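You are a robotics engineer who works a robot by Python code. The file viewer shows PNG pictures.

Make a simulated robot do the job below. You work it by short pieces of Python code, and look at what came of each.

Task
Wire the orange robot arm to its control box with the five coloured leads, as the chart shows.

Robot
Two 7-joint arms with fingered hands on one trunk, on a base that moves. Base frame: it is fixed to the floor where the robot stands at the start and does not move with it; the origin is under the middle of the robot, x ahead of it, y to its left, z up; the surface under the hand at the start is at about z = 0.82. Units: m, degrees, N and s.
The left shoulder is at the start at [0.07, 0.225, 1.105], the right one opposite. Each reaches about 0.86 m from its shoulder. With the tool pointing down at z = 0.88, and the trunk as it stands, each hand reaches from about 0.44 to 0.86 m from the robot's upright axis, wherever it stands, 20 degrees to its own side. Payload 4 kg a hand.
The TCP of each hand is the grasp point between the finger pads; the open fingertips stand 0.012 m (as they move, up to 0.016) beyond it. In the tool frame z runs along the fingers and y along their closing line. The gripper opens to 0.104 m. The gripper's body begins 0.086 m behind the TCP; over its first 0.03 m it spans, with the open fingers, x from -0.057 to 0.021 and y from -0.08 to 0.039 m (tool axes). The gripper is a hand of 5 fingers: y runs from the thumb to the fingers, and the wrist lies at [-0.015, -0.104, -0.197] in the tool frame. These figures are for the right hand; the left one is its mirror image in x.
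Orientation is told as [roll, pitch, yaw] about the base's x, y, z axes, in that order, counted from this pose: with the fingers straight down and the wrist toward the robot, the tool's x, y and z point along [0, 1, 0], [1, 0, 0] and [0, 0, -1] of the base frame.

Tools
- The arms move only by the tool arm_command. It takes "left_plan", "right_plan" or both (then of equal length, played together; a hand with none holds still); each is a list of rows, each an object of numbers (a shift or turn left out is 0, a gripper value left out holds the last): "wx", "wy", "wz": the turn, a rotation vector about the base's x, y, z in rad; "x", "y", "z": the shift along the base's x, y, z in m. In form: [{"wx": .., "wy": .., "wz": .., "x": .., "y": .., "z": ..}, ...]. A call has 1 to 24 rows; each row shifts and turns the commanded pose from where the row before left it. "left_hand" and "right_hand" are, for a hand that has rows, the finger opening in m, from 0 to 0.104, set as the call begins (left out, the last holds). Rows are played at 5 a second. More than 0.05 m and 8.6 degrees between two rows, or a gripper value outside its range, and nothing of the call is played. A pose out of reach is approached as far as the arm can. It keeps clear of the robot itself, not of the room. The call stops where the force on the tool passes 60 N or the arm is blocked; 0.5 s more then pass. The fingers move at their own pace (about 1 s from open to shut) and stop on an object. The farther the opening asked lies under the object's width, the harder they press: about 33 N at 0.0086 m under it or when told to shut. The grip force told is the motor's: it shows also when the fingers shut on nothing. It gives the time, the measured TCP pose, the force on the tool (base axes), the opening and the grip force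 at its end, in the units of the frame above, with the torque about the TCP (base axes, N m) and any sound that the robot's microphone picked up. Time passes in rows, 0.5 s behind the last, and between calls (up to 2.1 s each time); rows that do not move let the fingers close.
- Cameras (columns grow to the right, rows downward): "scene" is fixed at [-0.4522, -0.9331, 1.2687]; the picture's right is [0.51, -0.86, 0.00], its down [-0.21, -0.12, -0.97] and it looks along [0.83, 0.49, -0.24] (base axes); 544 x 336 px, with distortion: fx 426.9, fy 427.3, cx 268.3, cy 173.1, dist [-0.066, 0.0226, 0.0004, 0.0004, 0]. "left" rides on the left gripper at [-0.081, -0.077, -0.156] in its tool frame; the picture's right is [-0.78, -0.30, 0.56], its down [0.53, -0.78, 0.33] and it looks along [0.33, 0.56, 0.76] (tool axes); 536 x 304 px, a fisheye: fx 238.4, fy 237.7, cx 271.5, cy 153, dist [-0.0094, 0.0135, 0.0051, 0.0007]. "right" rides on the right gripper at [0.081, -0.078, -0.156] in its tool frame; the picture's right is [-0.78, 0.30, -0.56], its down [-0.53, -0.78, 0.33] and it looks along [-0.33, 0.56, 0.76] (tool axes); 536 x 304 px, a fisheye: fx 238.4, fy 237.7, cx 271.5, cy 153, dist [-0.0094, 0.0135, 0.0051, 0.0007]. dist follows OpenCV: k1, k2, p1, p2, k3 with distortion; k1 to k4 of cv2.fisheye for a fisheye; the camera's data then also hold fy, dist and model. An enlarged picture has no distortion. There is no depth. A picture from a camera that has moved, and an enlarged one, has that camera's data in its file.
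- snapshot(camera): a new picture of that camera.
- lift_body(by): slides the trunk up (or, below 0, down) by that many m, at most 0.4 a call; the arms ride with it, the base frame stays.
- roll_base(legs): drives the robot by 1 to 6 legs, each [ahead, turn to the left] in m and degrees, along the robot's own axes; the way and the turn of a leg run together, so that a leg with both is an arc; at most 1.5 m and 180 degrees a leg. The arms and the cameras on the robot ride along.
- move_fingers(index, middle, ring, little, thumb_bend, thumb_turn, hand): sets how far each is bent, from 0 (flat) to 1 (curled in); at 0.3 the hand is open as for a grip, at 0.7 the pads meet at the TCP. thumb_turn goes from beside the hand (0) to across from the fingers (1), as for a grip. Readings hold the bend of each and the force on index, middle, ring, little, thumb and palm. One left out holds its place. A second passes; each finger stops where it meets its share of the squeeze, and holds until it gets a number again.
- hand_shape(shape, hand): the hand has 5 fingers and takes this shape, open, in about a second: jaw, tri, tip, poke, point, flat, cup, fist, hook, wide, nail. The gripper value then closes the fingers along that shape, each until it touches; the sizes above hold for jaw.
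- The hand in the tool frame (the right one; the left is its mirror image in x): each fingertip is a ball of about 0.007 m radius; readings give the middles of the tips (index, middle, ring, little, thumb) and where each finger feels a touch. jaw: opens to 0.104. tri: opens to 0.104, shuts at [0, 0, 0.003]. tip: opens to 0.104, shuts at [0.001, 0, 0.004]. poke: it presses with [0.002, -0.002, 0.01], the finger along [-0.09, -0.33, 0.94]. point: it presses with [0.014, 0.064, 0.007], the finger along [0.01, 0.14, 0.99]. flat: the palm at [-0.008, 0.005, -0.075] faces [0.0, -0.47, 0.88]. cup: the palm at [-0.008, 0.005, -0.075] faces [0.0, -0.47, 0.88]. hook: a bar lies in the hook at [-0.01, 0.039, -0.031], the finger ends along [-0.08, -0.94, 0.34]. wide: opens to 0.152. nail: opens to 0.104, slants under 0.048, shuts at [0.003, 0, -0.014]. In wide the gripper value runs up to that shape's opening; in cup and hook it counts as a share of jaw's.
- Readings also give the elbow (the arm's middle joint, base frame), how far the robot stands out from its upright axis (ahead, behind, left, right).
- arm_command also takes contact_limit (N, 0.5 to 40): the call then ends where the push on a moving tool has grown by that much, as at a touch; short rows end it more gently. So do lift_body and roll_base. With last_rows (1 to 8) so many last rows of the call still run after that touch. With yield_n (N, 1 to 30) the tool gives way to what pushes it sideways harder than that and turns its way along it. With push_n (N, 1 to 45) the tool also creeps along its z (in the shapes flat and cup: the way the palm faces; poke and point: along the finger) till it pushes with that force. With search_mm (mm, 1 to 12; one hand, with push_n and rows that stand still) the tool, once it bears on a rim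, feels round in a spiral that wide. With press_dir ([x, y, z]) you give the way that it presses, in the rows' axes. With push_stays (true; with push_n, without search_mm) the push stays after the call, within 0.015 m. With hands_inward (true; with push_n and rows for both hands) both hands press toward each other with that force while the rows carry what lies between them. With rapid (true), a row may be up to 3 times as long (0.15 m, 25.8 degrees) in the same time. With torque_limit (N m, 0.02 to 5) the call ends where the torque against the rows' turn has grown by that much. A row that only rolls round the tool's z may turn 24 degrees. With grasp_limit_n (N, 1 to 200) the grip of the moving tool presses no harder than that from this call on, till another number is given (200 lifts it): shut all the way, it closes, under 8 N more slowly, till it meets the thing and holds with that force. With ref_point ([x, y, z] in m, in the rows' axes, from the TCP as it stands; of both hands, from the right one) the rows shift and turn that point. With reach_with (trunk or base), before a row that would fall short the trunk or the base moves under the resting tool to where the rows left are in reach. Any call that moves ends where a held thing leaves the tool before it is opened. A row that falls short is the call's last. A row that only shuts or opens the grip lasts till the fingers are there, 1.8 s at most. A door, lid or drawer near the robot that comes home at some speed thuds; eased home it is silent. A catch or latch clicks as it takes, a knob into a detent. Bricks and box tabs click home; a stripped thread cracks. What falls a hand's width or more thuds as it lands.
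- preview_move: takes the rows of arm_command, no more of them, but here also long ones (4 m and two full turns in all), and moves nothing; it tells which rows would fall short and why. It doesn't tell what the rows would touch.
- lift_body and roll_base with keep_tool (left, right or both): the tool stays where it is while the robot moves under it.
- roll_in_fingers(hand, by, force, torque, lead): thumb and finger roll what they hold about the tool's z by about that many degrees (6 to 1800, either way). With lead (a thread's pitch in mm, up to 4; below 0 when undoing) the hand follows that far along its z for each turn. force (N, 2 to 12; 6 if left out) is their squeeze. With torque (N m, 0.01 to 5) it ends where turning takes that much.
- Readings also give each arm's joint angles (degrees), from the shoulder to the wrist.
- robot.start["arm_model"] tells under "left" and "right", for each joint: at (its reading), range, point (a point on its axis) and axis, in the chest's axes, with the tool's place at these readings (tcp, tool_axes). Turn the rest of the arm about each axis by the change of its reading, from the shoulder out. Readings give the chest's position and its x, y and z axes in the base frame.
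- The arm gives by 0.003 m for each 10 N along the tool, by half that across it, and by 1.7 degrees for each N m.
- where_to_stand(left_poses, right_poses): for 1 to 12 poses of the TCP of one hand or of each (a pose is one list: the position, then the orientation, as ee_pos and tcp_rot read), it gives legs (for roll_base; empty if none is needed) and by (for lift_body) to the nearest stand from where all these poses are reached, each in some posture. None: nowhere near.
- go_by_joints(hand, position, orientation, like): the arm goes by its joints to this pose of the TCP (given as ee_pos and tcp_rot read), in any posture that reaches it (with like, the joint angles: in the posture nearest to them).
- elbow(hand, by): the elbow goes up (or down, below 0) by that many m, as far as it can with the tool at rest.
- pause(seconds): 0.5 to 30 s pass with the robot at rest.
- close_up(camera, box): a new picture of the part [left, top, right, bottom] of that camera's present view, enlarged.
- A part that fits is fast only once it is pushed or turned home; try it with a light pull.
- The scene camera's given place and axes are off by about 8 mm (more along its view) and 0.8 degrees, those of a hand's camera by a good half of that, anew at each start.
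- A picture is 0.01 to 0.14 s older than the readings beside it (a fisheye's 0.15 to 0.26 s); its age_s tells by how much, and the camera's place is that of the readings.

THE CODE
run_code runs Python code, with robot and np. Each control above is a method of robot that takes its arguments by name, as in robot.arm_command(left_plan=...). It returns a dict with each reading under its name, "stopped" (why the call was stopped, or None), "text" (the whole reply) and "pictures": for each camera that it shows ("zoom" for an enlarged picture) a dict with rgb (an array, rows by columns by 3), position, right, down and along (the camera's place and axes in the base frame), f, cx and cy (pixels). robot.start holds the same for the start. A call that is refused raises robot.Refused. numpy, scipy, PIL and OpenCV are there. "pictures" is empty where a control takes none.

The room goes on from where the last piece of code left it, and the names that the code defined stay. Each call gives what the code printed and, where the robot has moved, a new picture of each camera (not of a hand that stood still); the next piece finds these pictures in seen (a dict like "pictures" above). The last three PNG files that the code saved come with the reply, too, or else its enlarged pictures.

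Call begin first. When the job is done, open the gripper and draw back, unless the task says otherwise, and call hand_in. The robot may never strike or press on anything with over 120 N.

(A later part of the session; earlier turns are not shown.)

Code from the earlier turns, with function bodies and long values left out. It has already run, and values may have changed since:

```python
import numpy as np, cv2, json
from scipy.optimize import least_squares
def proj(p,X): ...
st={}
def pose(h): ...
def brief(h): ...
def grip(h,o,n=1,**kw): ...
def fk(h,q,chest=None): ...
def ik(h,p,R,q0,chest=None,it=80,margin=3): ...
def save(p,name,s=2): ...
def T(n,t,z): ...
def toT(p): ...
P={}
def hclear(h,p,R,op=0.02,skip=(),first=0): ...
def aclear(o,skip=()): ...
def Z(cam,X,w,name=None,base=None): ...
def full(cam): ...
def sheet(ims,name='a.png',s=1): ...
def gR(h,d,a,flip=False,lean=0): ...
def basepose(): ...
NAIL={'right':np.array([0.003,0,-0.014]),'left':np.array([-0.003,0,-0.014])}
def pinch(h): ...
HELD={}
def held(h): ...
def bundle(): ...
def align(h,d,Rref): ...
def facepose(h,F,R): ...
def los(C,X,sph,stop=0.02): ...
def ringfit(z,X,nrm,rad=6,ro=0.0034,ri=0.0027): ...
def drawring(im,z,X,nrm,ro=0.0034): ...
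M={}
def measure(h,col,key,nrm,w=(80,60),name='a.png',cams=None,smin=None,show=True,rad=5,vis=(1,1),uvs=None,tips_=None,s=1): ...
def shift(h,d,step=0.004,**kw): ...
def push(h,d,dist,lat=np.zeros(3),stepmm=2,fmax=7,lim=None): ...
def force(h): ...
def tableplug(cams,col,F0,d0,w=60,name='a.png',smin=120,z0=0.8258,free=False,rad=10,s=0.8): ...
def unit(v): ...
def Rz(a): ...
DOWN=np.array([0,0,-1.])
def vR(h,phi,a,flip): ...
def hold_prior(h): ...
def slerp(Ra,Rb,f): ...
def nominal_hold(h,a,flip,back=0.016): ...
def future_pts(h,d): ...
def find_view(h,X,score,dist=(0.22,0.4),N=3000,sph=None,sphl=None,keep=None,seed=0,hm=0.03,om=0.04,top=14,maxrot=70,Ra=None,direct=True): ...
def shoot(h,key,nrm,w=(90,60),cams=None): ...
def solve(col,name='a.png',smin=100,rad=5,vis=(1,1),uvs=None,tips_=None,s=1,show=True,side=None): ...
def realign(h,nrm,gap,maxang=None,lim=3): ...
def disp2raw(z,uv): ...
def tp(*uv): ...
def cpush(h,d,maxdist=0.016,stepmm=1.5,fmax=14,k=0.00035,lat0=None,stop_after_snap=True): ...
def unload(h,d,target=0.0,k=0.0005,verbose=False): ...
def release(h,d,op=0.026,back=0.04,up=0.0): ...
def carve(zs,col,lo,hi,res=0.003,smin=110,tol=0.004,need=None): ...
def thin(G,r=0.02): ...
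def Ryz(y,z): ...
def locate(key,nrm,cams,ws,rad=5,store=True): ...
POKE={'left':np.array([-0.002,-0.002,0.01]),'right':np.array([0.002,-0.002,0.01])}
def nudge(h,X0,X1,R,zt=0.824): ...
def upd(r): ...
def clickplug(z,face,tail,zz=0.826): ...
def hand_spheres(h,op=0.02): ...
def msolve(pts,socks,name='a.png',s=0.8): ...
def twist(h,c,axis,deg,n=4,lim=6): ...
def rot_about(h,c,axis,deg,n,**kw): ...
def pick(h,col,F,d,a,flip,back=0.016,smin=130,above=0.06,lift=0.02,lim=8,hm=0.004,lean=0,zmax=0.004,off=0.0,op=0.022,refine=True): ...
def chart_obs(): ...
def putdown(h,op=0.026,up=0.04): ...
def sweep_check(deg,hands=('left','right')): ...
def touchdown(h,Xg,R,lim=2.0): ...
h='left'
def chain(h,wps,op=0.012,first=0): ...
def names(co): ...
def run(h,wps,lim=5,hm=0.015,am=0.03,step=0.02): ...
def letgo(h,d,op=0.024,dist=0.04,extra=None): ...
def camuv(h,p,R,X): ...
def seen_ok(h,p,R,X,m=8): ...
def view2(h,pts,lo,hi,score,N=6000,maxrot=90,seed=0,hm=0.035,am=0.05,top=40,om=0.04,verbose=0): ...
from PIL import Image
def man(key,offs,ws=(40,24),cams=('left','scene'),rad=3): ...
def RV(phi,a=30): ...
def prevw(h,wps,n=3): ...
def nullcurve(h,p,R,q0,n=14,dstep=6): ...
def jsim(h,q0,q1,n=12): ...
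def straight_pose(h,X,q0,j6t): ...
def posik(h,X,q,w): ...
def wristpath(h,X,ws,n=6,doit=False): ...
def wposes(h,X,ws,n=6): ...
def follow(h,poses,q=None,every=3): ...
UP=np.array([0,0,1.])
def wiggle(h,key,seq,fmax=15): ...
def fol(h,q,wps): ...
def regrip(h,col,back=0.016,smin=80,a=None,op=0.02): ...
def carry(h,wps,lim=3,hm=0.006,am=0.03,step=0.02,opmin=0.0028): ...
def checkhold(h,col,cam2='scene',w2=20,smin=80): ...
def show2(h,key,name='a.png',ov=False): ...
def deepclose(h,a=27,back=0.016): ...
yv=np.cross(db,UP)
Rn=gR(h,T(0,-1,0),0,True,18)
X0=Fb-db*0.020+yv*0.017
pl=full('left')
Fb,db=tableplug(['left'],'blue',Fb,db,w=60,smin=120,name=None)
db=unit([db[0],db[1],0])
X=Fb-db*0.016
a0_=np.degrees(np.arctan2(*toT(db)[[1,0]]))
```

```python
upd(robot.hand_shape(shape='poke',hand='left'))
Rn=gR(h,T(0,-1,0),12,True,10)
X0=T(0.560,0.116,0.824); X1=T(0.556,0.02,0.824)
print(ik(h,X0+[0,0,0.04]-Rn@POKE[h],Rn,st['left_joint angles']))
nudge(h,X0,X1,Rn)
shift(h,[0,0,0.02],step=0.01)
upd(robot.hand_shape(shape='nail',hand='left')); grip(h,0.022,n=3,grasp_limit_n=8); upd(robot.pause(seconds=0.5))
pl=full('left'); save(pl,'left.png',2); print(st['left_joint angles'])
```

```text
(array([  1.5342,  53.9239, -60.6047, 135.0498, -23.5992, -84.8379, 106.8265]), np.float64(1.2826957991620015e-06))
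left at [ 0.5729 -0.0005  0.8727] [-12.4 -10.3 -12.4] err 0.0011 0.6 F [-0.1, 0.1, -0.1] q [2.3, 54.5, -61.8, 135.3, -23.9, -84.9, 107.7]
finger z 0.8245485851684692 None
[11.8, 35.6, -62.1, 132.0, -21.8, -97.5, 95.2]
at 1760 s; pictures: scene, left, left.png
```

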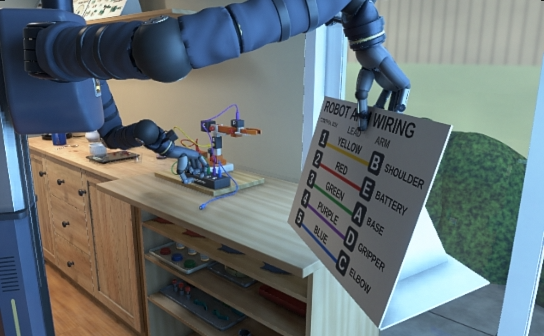

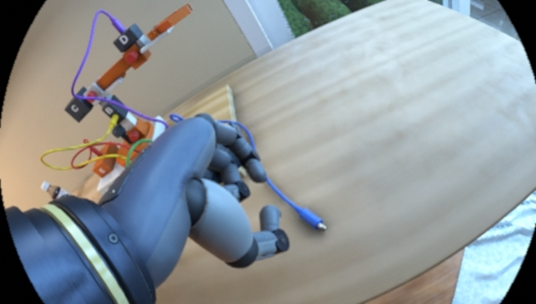

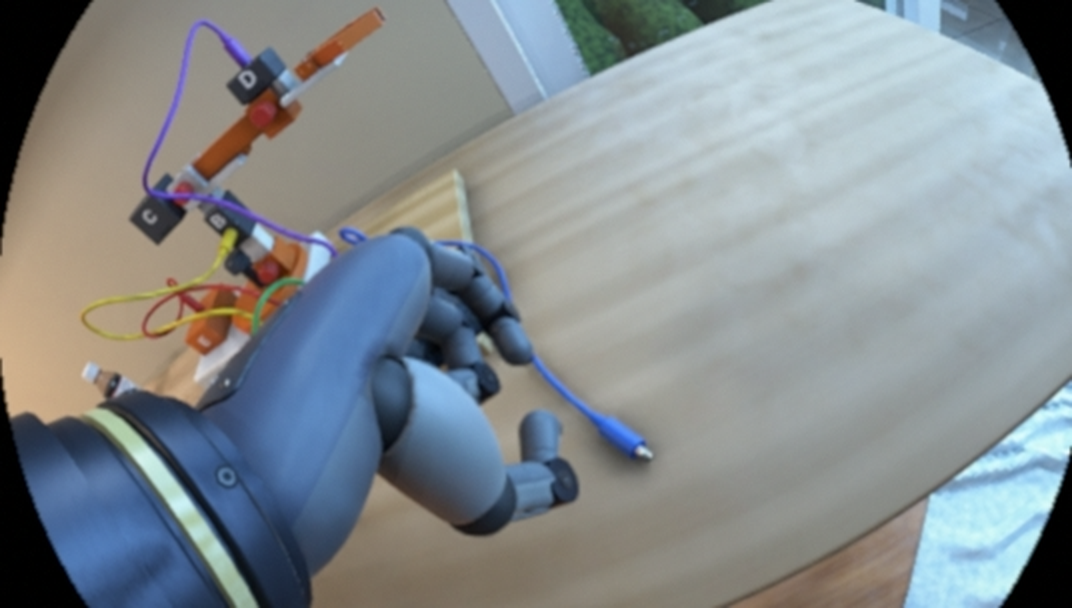

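```python
Fb,db=clickplug(pl,(319,224),(302,212))
Fb,db=tableplug(['left'],'blue',Fb,db,w=60,smin=120,name='b.png'); db=unit([db[0],db[1],0])
X=Fb-db*0.016; Rp=gR(h,db,27,True); pA,RA=pose(h)
chain(h,[(X+[0,0,0.06],Rp),(X+[0,0,0.002],Rp)],op=0.022,first=8); print(hclear(h,X-Rp@NAIL[h],Rp,0.022,skip=('table',)))
```

```text
click [0.5522 0.0107 0.826 ] [-0.8672 -0.498   0.    ] len 0.026
blue F [0.551  0.0107 0.8261] a [-0.8745 -0.485   0.0099] n [227] sh []
[0.565  0.0185 0.8861] {'hand': (0.0606, 'grn', 20), 'arm': (0.0722, 'grn', 16), 'oth': 0.33, 'ik': 0.0001, 'q': array([ 44.,  60., -83., 113.,  62., -25.,  31.])}
[0.565  0.0185 0.8281] {'hand': (0.0069, 'table', 15), 'arm': (0.0309, 'grn', 16), 'oth': 0.33, 'ik': 0.0, 'q': array([ 41.,  56., -86., 104.,  63., -18.,  26.])}
(0.0201, 'grn', 20)
at 1760 s; pictures: b.png
```

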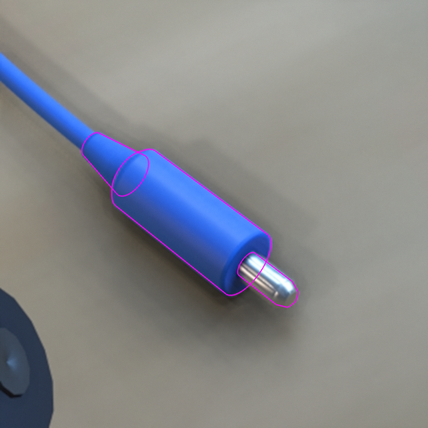

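```python
r=upd(robot.elbow(hand='left',by=-0.05)); print(st['left_elbow'],st['left_joint angles'])
chain(h,[(X+[0,0,0.06],Rp),(X+[0,0,0.002],Rp)],op=0.022,first=8)
ok=pick('left','blue',Fb,db,27,True,back=0.0165,smin=120,above=0.06,op=0.022,lift=0.02,zmax=-1)
if ok is False and pinch(h)[2]<0.8305:
    deepclose(h); checkhold(h,'blue',smin=120)
```

```text
[0.3966, 0.2889, 0.973] [-11.8, 17.1, -36.4, 132.0, -33.4, -83.6, 69.0]
[0.565  0.0185 0.8861] {'hand': (0.0606, 'grn', 20), 'arm': (0.0706, 'grn', 16), 'oth': 0.33, 'ik': 0.0, 'q': array([ 14.,  52., -44., 113.,  64., -43.,  14.])}
[0.565  0.0185 0.8281] {'hand': (0.0069, 'table', 15), 'arm': (0.0321, 'grn', 16), 'oth': 0.33, 'ik': 0.0, 'q': array([ 12.,  48., -47., 104.,  65., -37.,   7.])}
refined [-1.2  0.5  0.1] [-0.8759 -0.4824  0.0076] [264] arm (0.0396, 'grn', 16)
STOPPED stopped in row 8 (left hand): the force on the tool changed by as much as was asked; the commanded pose now lies on the row's line, as far along as the tool got
tips z [0.8295, 0.8295] pinch [0.5657 0.0181 0.829 ] [0.1, 0.0, 0.0, 0.0, 1.3, 0.0] [None, None, None, None, [0.0022, -0.0212, -0.0066]]
too high, not closing
op 0.0157 gf 0.1 idx [-0.0026  0.0142 -0.0142] th [-0.0012 -0.0153 -0.0145] ff [0.2, 0.1, 0.1, 0.0, 0.6, 0.0] [0.5654 0.0181 0.8289]
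STOPPED stopped in row 3 (left hand): the force on the tool changed by as much as was asked; the commanded pose now lies on the row's line, as far along as the tool got
[0.5654 0.0183 0.8292] [0.3, 0.7, 1.1] [None, None, None, None, [0.0023, -0.018, -0.0076]]
op 0.0075 gf 3.4 idx [-0.003   0.0094 -0.014 ] th [-0.0024 -0.0135 -0.014 ] ff [2.5, 0.0, 0.0, 0.0, 2.5, 0.0]
op 0.0069 gf 8.2 idx [-0.0033  0.009  -0.0135] th [-0.0016 -0.0124 -0.0162] ff [6.7, 0.0, 0.1, 0.0, 6.3, 0.0]
held F [-0.0145 -0.0022 -0.0029] a [-0.8746 -0.0582  0.4813] tilt 28.8 side -3.3 back 16.4 off [2.2 0.4 4.1]
[268, 77] [[ 0.      0.    ]
 [ 9.0069 -1.0898]]
at 1776 s; pictures: scene, left, a.png, b.png
```

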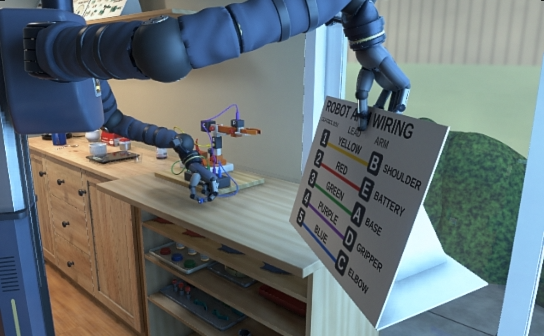

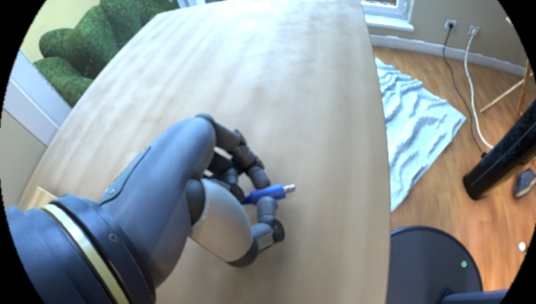

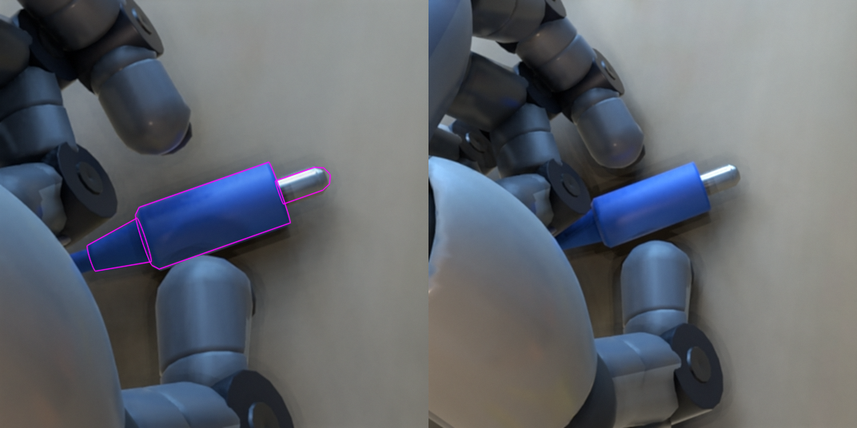

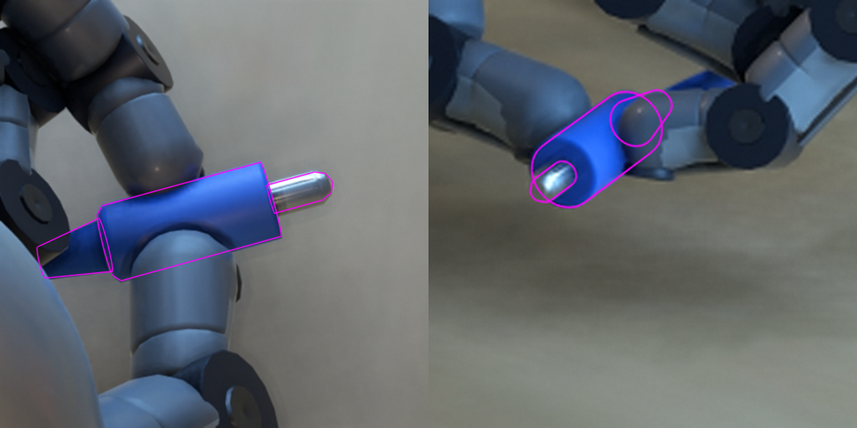

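```python
pA,RA=pose(h); Rm=align(h,DOWN,vR(h,30,28,True))
wps=[(T(0.59,0.015,0.89),slerp(RA,Rm,0.15)),(T(0.66,0.02,0.97),slerp(RA,Rm,0.7))]
chain(h,wps,op=0.012)
ok=carry(h,wps,lim=2.5); print(ok)
if ok:
    r=upd(robot.roll_base(legs=[[-0.14,0]],keep_tool='left')); print(r['stopped'],basepose(),toT(pinch(h)),toT(pose('right')[0]),st['left_joint angles'],st['left_opening']); chart_obs(); brief('right')
    upd(robot.pause(seconds=0.5)); zS=Z('scene',T(0.76,0.17,0.99),90); save(zS,'a.png',2)
```

```text
[0.59  0.015 0.89 ] {'hand': (0.0334, 'table', 7), 'arm': (0.0606, 'grn', 16), 'oth': 0.33, 'ik': 0.0, 'q': array([ 15.,  48., -42., 116.,  46., -52.,  21.])}
[0.66 0.02 0.97] {'hand': (0.044, 'blu', 15), 'arm': (0.1011, 'pur1', 16), 'oth': 0.33, 'ik': 0.0, 'q': array([ 28.,  40., -54., 126.,  -0., -85.,  20.])}
[0.5917 0.0142 0.8897] [ 0.5 -0.4 -0.4] 0.0069 9.1 [14.6, 48.3, -41.7, 116.1, 46.2, -51.6, 20.0]
[0.6599 0.0219 0.9702] [-0.1 -0.   0. ] 0.0064 8.7 [26.7, 39.9, -52.8, 126.6, -0.2, -85.7, 19.4]
True
None (array([0.0287, 0.1819]), np.float64(-30.099999999999998)) [0.659  0.0216 0.969 ] [ 0.3057 -0.5534  1.1629] [40.6, 30.2, -50.9, 98.7, 8.1, -73.0, 10.5] 0.0064
right p [0.1819, -0.6055, 1.1629] r [0.6, 16.0, -40.7] F [0.2, -0.4, -2.2] op 0.0001 gf 24.9 ff [16.1, 2.7, 3.2, 0.0, 21.3, 0.0] stop None
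at 1788 s; pictures: scene, right, left, a.png
```

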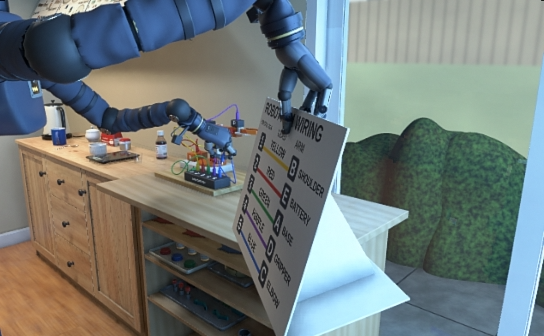

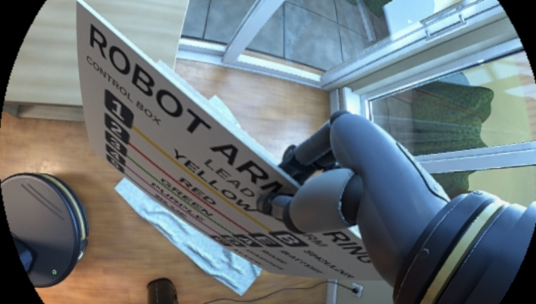

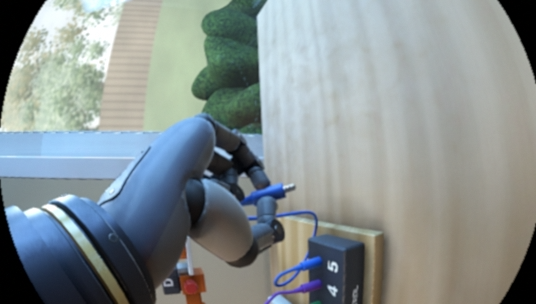

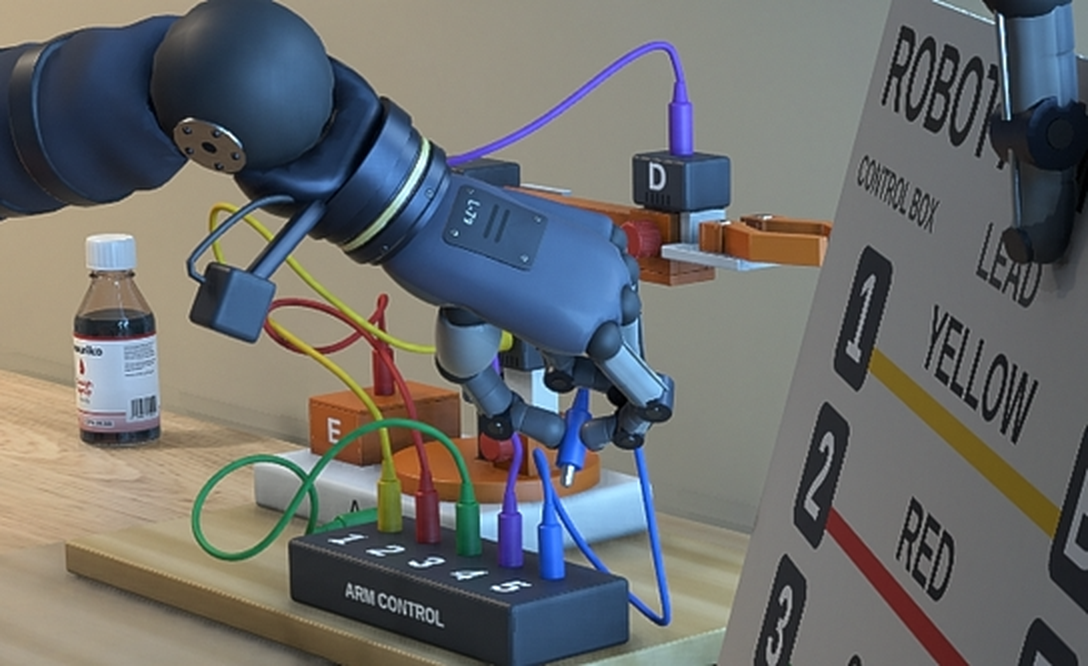

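```python
def RV(phi,a=28): return align(h,DOWN,vR(h,phi,a,True))
wps=[(T(0.67,0.08,1.05),RV(25)),(T(0.68,0.20,1.085),RV(15)),(T(0.73,0.30,1.085),RV(0)),(T(0.79,0.33,1.088),RV(-5)),(T(0.845,0.327,1.088),RV(-5))]
chain(h,wps+[(P['C']+[0,0,0.016],RV(-5))],op=0.012)
```

```text
[0.67 0.08 1.05] {'hand': (0.0581, 'blu', 2), 'arm': (0.1824, 'grn', 6), 'oth': 0.33, 'ik': 0.0, 'q': array([ 42.,  41., -57., 113.,  -9., -77.,   4.])}
[0.68  0.2   1.085] {'hand': (0.044, 'pur1', 0), 'arm': (0.2074, 'grn', 8), 'oth': 0.33, 'ik': 0.0, 'q': array([ 34.,  72., -50., 126.,   4., -54.,   8.])}
[0.73  0.3   1.085] {'hand': (0.0306, 'pur2', 2), 'arm': (0.1737, 'yl1', 16), 'oth': 0.33, 'ik': 0.0002, 'q': array([ 30.,  93., -52., 111., -10.,  -8.,  28.])}
[0.79  0.33  1.088] {'hand': (0.024, 'pur2', 3), 'arm': (0.1517, 'yl1', 16), 'oth': 0.33, 'ik': 0.0002, 'q': array([  9.,  85., -22.,  93., -41.,  14.,  53.])}
[0.845 0.327 1.088] {'hand': (0.029, 'pur2', 3), 'arm': (0.1336, 'yl1', 16), 'oth': 0.33, 'ik': 0.0001, 'q': array([ 30.,  73., -31.,  78., -59.,  26.,  61.])}
[0.8492 0.3274 1.0594] {'hand': (0.008, 'Cm', 7), 'arm': (0.109, 'yl1', 16), 'oth': 0.33, 'ik': 0.0, 'q': array([ 28.,  70., -29.,  75., -57.,  26.,  56.])}
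at 1788 s; pictures: none, as the robot has not moved
```

```python
ok=carry(h,wps[:1],lim=2.5)
r=upd(robot.elbow(hand='left',by=-0.13)); print(st['left_elbow'],st['left_joint angles'],st['left_opening'])
chain(h,wps[1:]+[(P['C']+[0,0,0.016],RV(-5))],op=0.012)
```

```text
[0.6689 0.0794 1.0505] [-0.4 -0.2 -0.9] 0.0064 8.5 [41.1, 40.6, -55.7, 113.6, -8.8, -77.4, 3.7]
[0.35, 0.2192, 0.9737] [14.9, 1.4, -10.2, 113.6, -22.1, -63.5, -46.2] 0.0051
[0.68  0.2   1.085] {'hand': (0.0448, 'pur1', 0), 'arm': (0.1545, 'table', 6), 'oth': 0.33, 'ik': 0.0, 'q': array([  7.,  22.,   6., 126.,  14., -64., -57.])}
[0.73  0.3   1.085] {'hand': (0.0306, 'pur2', 2), 'arm': (0.1638, 'table', 6), 'oth': 0.33, 'ik': 0.0, 'q': array([ -4.,  44.,  22., 111.,  63., -48., -83.])}
[0.79  0.33  1.088] {'hand': (0.024, 'pur2', 3), 'arm': (0.1437, 'yl1', 16), 'oth': 0.33, 'ik': 0.0, 'q': array([   6.,   50.,   18.,   93.,   82.,  -49., -102.])}
[0.845 0.327 1.088] {'hand': (0.029, 'pur2', 3), 'arm': (0.1275, 'yl1', 16), 'oth': 0.33, 'ik': 0.0, 'q': array([  21.,   50.,    9.,   78.,   84.,  -50., -110.])}
[0.8492 0.3274 1.0594] {'hand': (0.008, 'Cm', 7), 'arm': (0.1033, 'yl1', 16), 'oth': 0.33, 'ik': 0.0, 'q': array([  20.,   48.,    9.,   75.,   85.,  -49., -115.])}
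at 1795 s; pictures: scene, left
```

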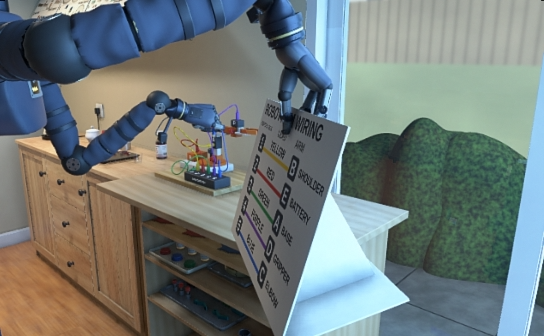

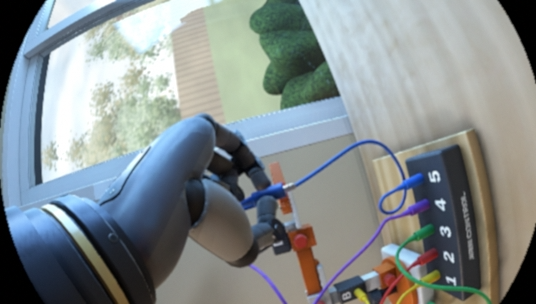

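```python
ok=carry(h,wps[1:3],lim=2.0); print(ok); upd(robot.pause(seconds=0.5))
save(Z('scene',T(0.76,0.2,1.0),90),'a.png',2)
```

```text
[0.6802 0.2021 1.0863] [-0.6 -0.2 -1. ] 0.0052 8.5 [5.9, 29.4, 2.4, 126.0, 13.1, -61.4, -48.8]
[0.7304 0.2987 1.0846] [-0.4  0.4 -0.3] 0.0056 8.7 [-9.3, 54.8, 17.7, 110.9, 65.0, -37.5, -75.2]
True
at 1806 s; pictures: scene, left, a.png
```

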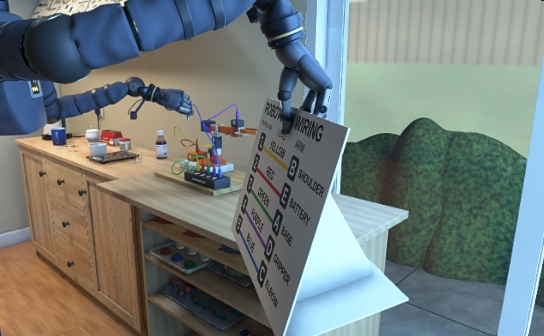

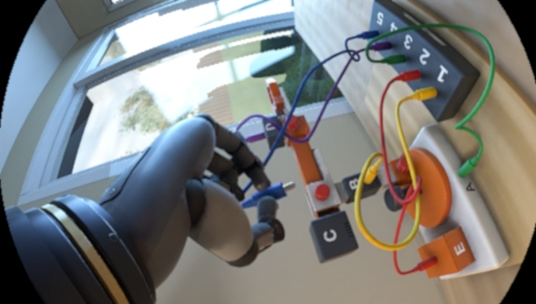

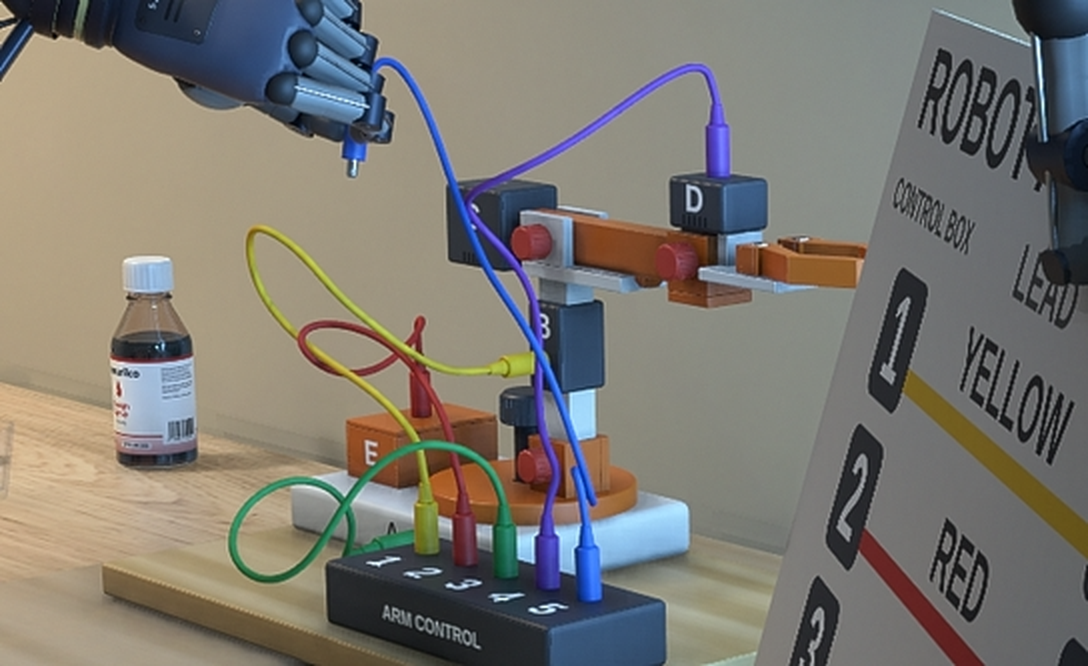

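```python
for w in [(T(0.78,0.32,1.082),RV(-3)),(T(0.82,0.326,1.082),RV(-3))]:
    ok=carry(h,[w],lim=2.0,step=0.01); f=force(h); print(ok,np.round(toT(f),2))
    if not ok or np.linalg.norm(f)>1.5: break
upd(robot.pause(seconds=0.5))
save(Z('scene',T(0.76,0.2,1.0),90),'a.png',2)
```

```text
[0.7806 0.3194 1.0803] [-1.   0.4 -0.9] 0.0056 8.3 [-0.6, 58.6, 11.7, 96.8, 83.1, -36.4, -94.1]
True [-0.13 -0.62 -0.52]
[0.8196 0.326  1.0818] [ 0.1 -0.3 -0.2] 0.0056 8.6 [10.9, 57.3, 5.4, 86.3, 87.6, -39.7, -101.8]
True [-0.5  -0.56 -1.05]
at 1813 s; pictures: scene, left, a.png
```

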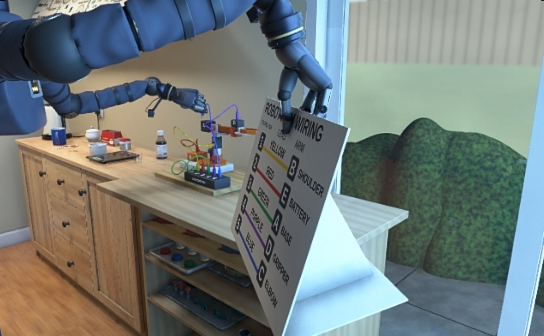

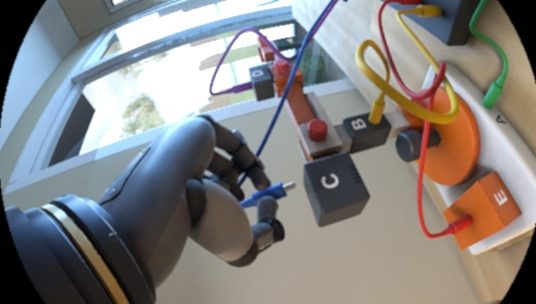

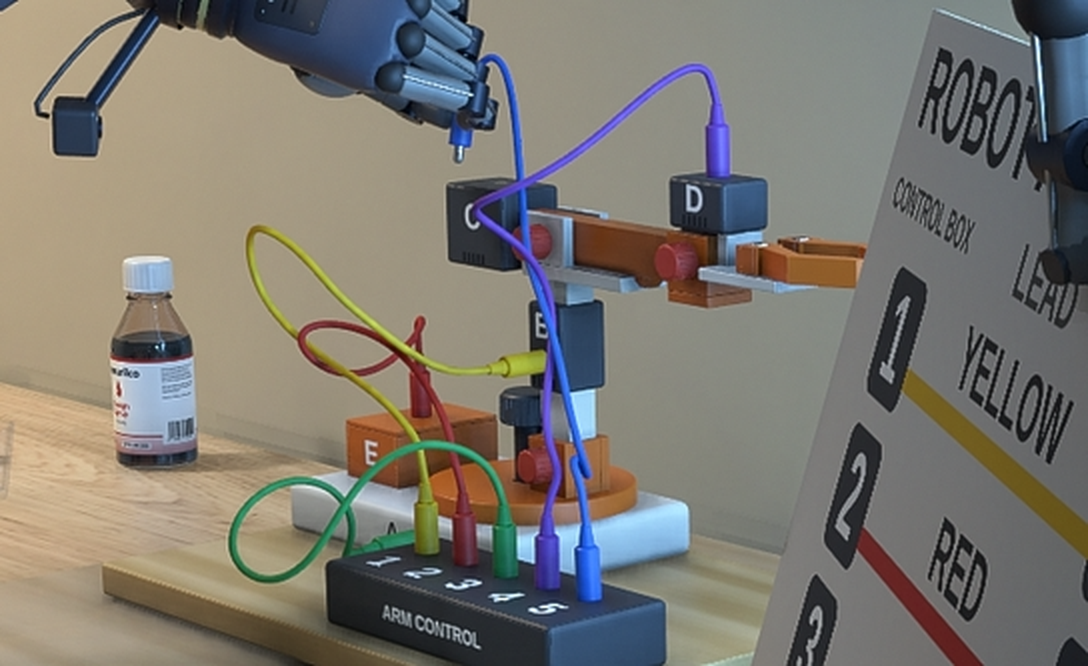

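```python
z0=Z('scene',T(0.735,0.125,0.94),16)
carry(h,[(T(0.74,0.30,1.082),RV(0)),(T(0.68,0.20,1.06),RV(15))],lim=2.5)
upd(robot.pause(seconds=0.6))
z1=Z('scene',T(0.735,0.125,0.93),22); z2=Z('left',T(0.735,0.125,0.925),60)
sheet([cv2.resize(z[:,106:439],(536,536),interpolation=cv2.INTER_CUBIC) for z in (z0['rgb'],z1['rgb'])]+[z2['rgb']],'a.png',0.85)
```

```text
[0.7406 0.2996 1.0811] [-0.1  0.8  0.2] 0.0056 9.2 [-7.9, 56.1, 15.6, 108.6, 66.1, -35.5, -76.3]
[0.6803 0.1985 1.0611] [0.1 0.2 0.5] 0.0058 8.5 [3.5, 29.2, 1.3, 124.1, 11.8, -57.7, -48.0]
at 1822 s; pictures: scene, left, a.png
```

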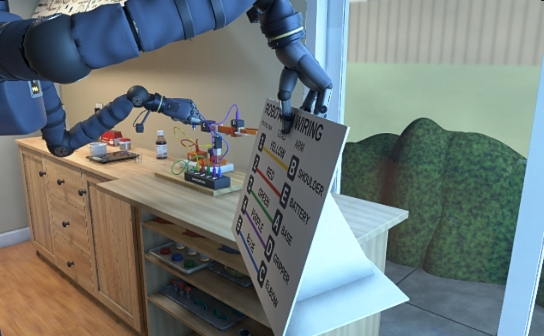

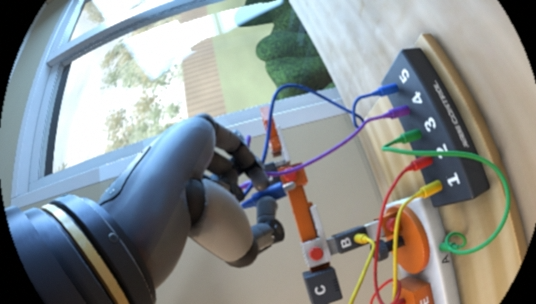

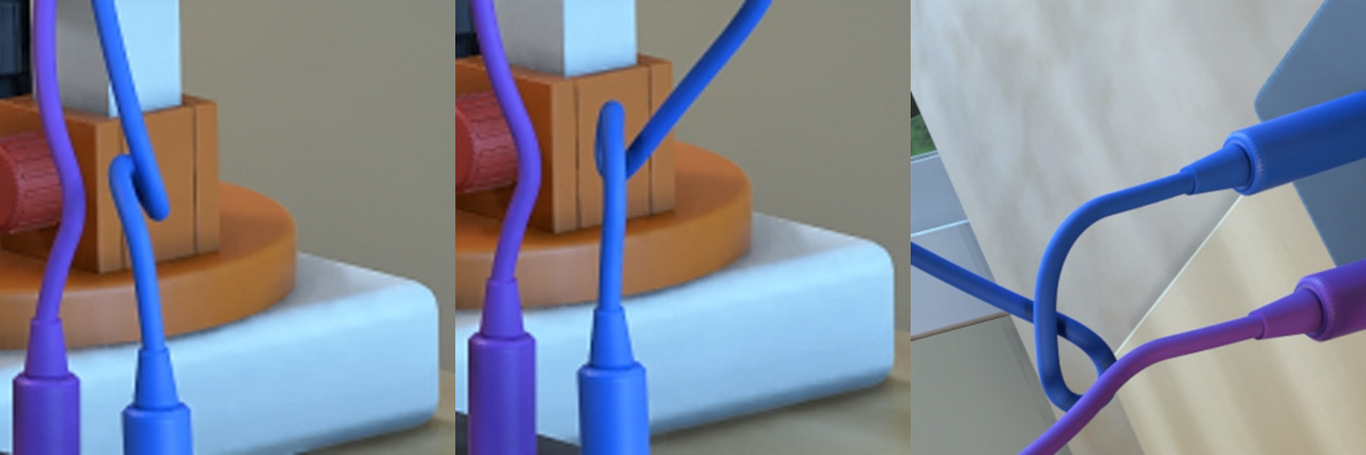

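```python
ok=carry(h,[(T(0.69,0.22,1.08),RV(12)),(T(0.74,0.30,1.082),RV(-3)),(T(0.79,0.325,1.081),RV(-10)),(T(0.825,0.327,1.080),RV(-10))],lim=2.5,step=0.015); f=force(h); print(ok,np.round(toT(f),2))
upd(robot.pause(seconds=0.6))
shoot(h,'C',DOWN,w=(80,24),cams=['left','scene']); show2(h,'C')
```

```text
[0.6892 0.2216 1.0797] [ 0.6  0.2 -0.3] 0.0058 9.3 [2.6, 35.5, 5.5, 124.2, 21.8, -56.0, -49.9]
[0.7404 0.3009 1.0805] [-0.8 -0.4 -0.2] 0.0058 9.2 [-8.8, 58.5, 15.3, 106.7, 74.2, -34.2, -82.7]
[0.7891 0.3236 1.0817] [-0.4 -0.2  0.2] 0.006 8.7 [4.2, 58.9, 10.4, 89.0, 98.3, -43.1, -111.5]
[0.8262 0.3287 1.0796] [-0.4  0.   0.2] 0.0057 8.8 [15.4, 57.0, 4.1, 79.3, 98.5, -46.4, -116.2]
True [-0.16 -0.35 -0.74]
at 1835 s; pictures: scene, left, a.png
```

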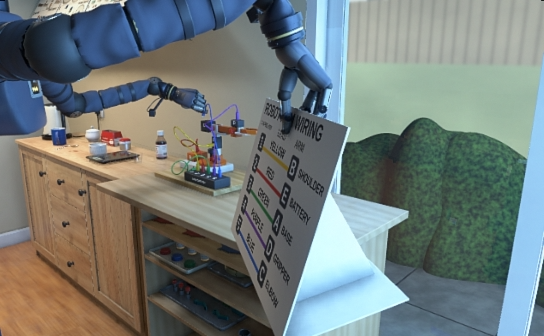

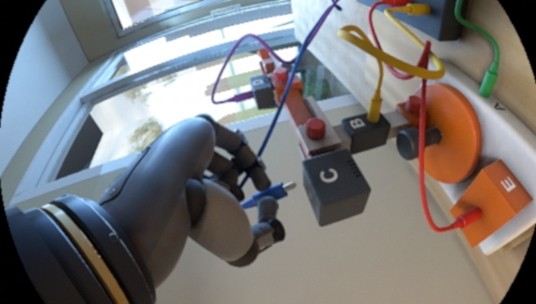

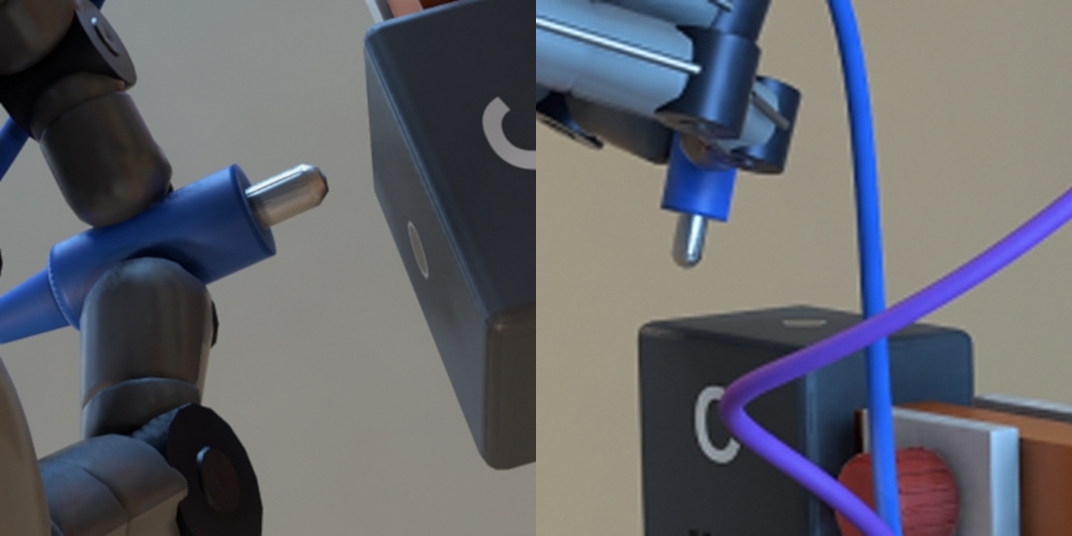

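```python
HELD[h]=(np.array([-0.0155,-0.002,-0.004]),unit([-0.93,0.0,0.35]))
msolve([[((327,181),0.0098),((255,209),0.0),((64,286),None)],[((151,267),0.0098),((159,213),0.0),((167,168),None)]],[(418,250),(268,323)],name='b.png',s=0.7)
realign(h,DOWN,0.006); upd(robot.pause(seconds=0.7)); print(np.round(toT(force(h)),2),st['left_joint angles'])
shoot(h,'C',DOWN,w=(80,24),cams=['left','scene']); show2(h,'C')
```

```text
held F [-0.016  -0.0016 -0.0061] a [-0.9597 -0.0404  0.278 ] tilt 16.1 side -2.3 back 14.0 off [1.3 0.2 4.6]
res [ 0.1  0.2 -0.2  0.8 -0.1 -0.1 -0.5  0.4 -0.4  0.2]
tip gap 11.6 mm lat [24.6 -2.4  0. ] a [-0.218   0.023  -0.9757] ang 12.7
clear now/inserted (0.0214, 'Cm', 7) (0.0067, 'Cm', 7)
[ 0.22 -0.22 -0.87] [15.3, 48.8, 9.6, 75.7, 101.6, -42.9, -136.0]
at 1839 s; pictures: scene, left, b.png, a.png
```

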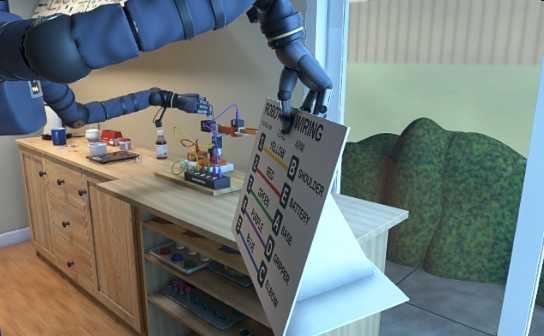

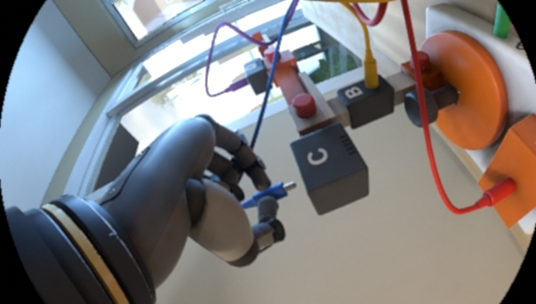

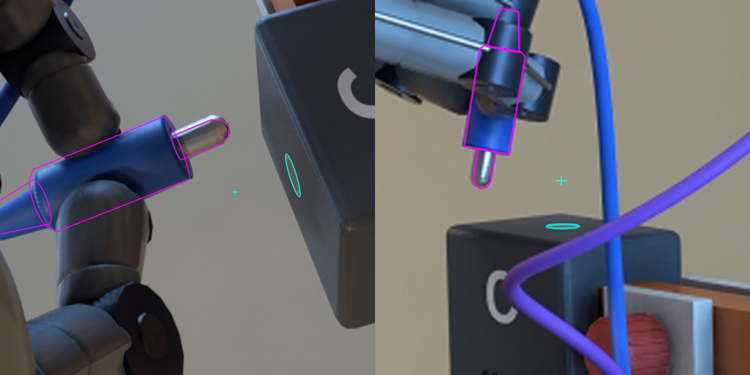

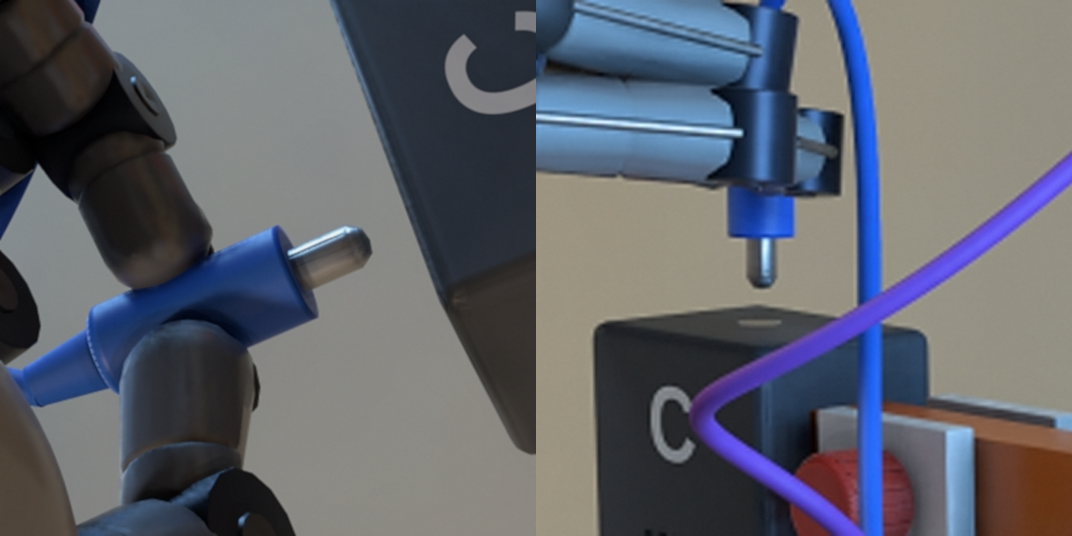

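```python
zp=M['zs'][0]; z=M['raw'][0]; Xc_=P['C']
def online_t(z,uv,n,zz):
    r=least_squares(lambda t:proj(z,T(n,t[0],zz))-np.array(uv,float),[0.33]); return r.x[0],r.fun
n0=0.8275
tl,e1=online_t(zp,(483,312),n0,Xc_[2]); tlb,e2=online_t(zp,(488,465),0.871,Xc_[2]); print(tl,e1,tlb,e2)
print('front-left now',proj(z,T(n0,tl,Xc_[2])),'seen (440,300)','back-left now',proj(z,T(0.871,tlb,Xc_[2])),'seen (515,450)','socket',proj(z,Xc_))
msolve([[((371,243),0.0098),((297,270),0.0),((104,348),None)],[((226,289),0.0098),((225.5,235),0.0),((225.5,195),None)]],[None,(224,323)],name='b.png',s=1)
```

```text
0.3507007728128734 [-1.7228  0.7455] 0.34904239045925833 [-11.049    4.3771]
front-left now [422.8033 274.817 ] seen (440,300) back-left now [512.045  443.5055] seen (515,450) socket [411.9015 207.3408]
held F [-0.0171 -0.0026 -0.0047] a [-0.9634 -0.0533  0.2627] tilt 15.2 side -3.1 back 15.4 off [ 1.6 -0.6  5.8]
res [ 0.4 -0.4 -0.6  0.1 -0.2 -0.1  0.1  0.1  0.2  0.1]
tip gap 5.9 mm lat [-1.7 -1.3  0. ] a [-0.0145  0.0125 -0.9998] ang 1.1
at 1839 s; pictures: b.png
```

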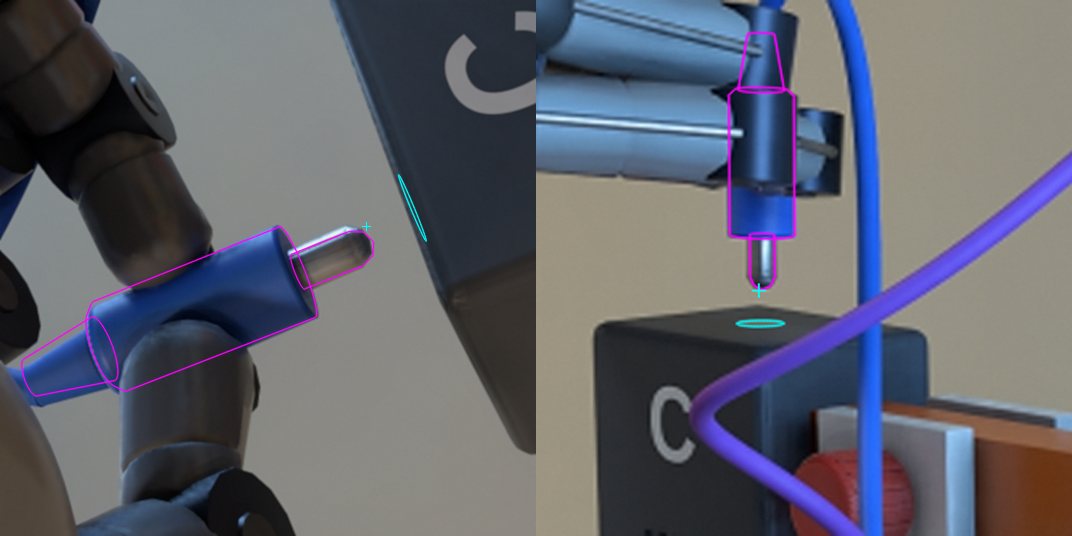

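```python
for n0 in (0.824,0.827,0.830):
    r=least_squares(lambda x:proj(zp,T(n0,x[0],x[1]))-np.array([501,97.]),[0.32,1.03]); Xl=T(n0,*r.x); u=proj(z,Xl); print(n0,r.x,u,np.array([463,36])-u)
Image.fromarray(np.hstack([zp['rgb'][0:250,286:536],z['rgb'][0:250,286:536]])).resize((1250,625),Image.BICUBIC).save('a.png')
```

```text
0.824 [0.3252 1.0312] [451.3382  25.2291] [11.6618 10.7709]
0.827 [0.323  1.0303] [459.4155  25.0064] [ 3.5845 10.9936]
0.83 [0.3209 1.0294] [467.1563  24.7929] [-4.1563 11.2071]
at 1839 s; pictures: a.png
```

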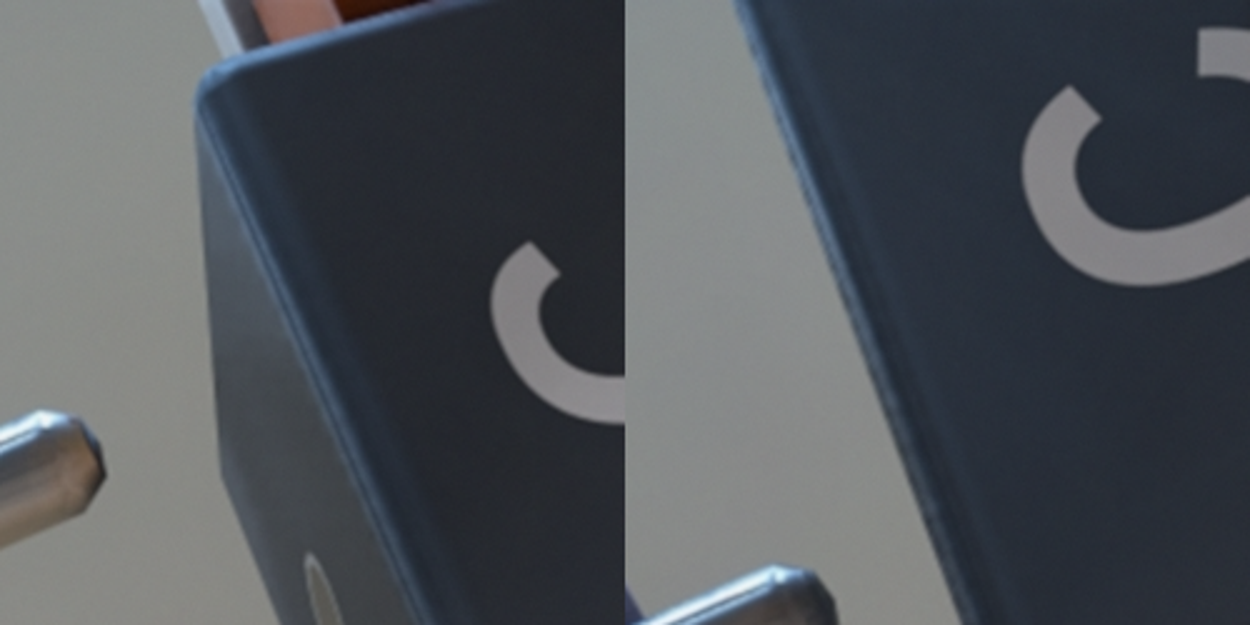

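```python
msolve([[((371,243),0.0098),((297,270),0.0),((104,348),None)],[((226,289),0.0098),((225.5,235),0.0),((225.5,195),None)]],[(418,217),(224,323)],name='b.png',s=0.6)
if np.linalg.norm(M['lat'])<0.002:
    shift(h,DOWN*0.003+M['lat']*0.8,step=0.002,contact_limit=3)
    sn=cpush(h,DOWN,maxdist=0.026,stepmm=1.5,fmax=13); print(sn)
    shoot(h,'C',DOWN,w=(80,24),cams=['left','scene']); show2(h,'C')
```

```text
held F [-0.0171 -0.0015 -0.0054] a [-0.9632 -0.0544  0.2631] tilt 15.3 side -3.1 back 15.2 off [1.4 0.6 5.2]
res [ 0.4 -0.4 -0.6  0.  -0.2 -0.1  0.2  0.1  0.2  0.1]
tip gap 6.1 mm lat [-0.8 -0.2  0. ] a [-0.014   0.0134 -0.9998] ang 1.1
1.8 mm  F -0.6 lat [-0.1 -0.4  0. ] gf 8.8 [7.0, 0.0, 0.0, 0.0, 6.4, 0.0]  []
2.5 mm  F -0.3 lat [-0.5  0.6  0. ] gf 8.4 [7.8, 0.0, 0.0, 0.0, 7.5, 0.1]  []
4.3 mm  F 0.8 lat [0.2 1.2 0. ] gf 19.2 [14.5, 0.1, 0.0, 0.0, 16.4, 0.0]  []
4.8 mm  F 2.0 lat [0.5 2.2 0. ] gf 18.9 [14.6, 0.0, 0.0, 0.0, 16.6, 0.1]  []
6.1 mm  F 2.8 lat [0.2 0.4 0. ] gf 19.2 [15.4, 0.1, 0.1, 0.0, 15.6, 0.0]  []
6.8 mm  F 3.9 lat [-0.4 -0.3  0. ] gf 19.1 [15.8, 0.0, 0.0, 0.0, 15.5, 0.1]  []
7.9 mm  F 5.1 lat [-0.1 -0.   0. ] gf 19.1 [15.7, 0.0, 0.0, 0.0, 15.7, 0.0]  []
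8.4 mm  F 6.3 lat [-0.5 -0.2  0. ] gf 18.6 [15.8, 0.0, 0.0, 0.0, 15.5, 0.0]  []
8.5 mm  F 8.0 lat [-0.2 -0.2  0. ] gf 19.2 [16.0, 0.0, 0.1, 0.0, 15.5, 0.1]  []
10.2 mm  F 9.0 lat [-0.   0.3  0. ] gf 19.0 [15.9, 0.0, 0.0, 0.0, 16.1, 0.1]  []
9.4 mm  F 10.1 lat [0.  0.3 0. ] gf 19.4 [15.7, 0.0, 0.0, 0.0, 16.4, 0.0]  []
12.2 mm  F 7.9 lat [-0.5 -0.1  0. ] gf 19.0 [15.4, 0.1, 0.0, 0.1, 15.7, 0.1]  ['heard: snap']
12.6 mm  F 9.0 lat [-0.  0.  0.] gf 18.8 [15.3, 0.1, 0.0, 0.0, 15.8, 0.1]  []
12.6 mm  F 10.7 lat [0.1 0.3 0. ] gf 18.8 [15.6, 0.0, 0.1, 0.1, 15.7, 0.0]  []
18.8 mm  F 11.0 lat [ 0.8 -0.1  0. ] gf 18.6 [16.9, 0.1, 0.0, 0.1, 18.5, 0.0]  []
18.8 mm  F 9.2 lat [0.1 0.3 0. ] gf 19.0 [16.4, 0.1, 0.0, 0.0, 17.2, 0.1]  []
18.8 mm  F 11.9 lat [1.6 0.7 0. ] gf 19.5 [16.0, 0.1, 0.0, 0.0, 17.3, 0.0]  []
True
at 1862 s; pictures: scene, left, b.png, a.png
```

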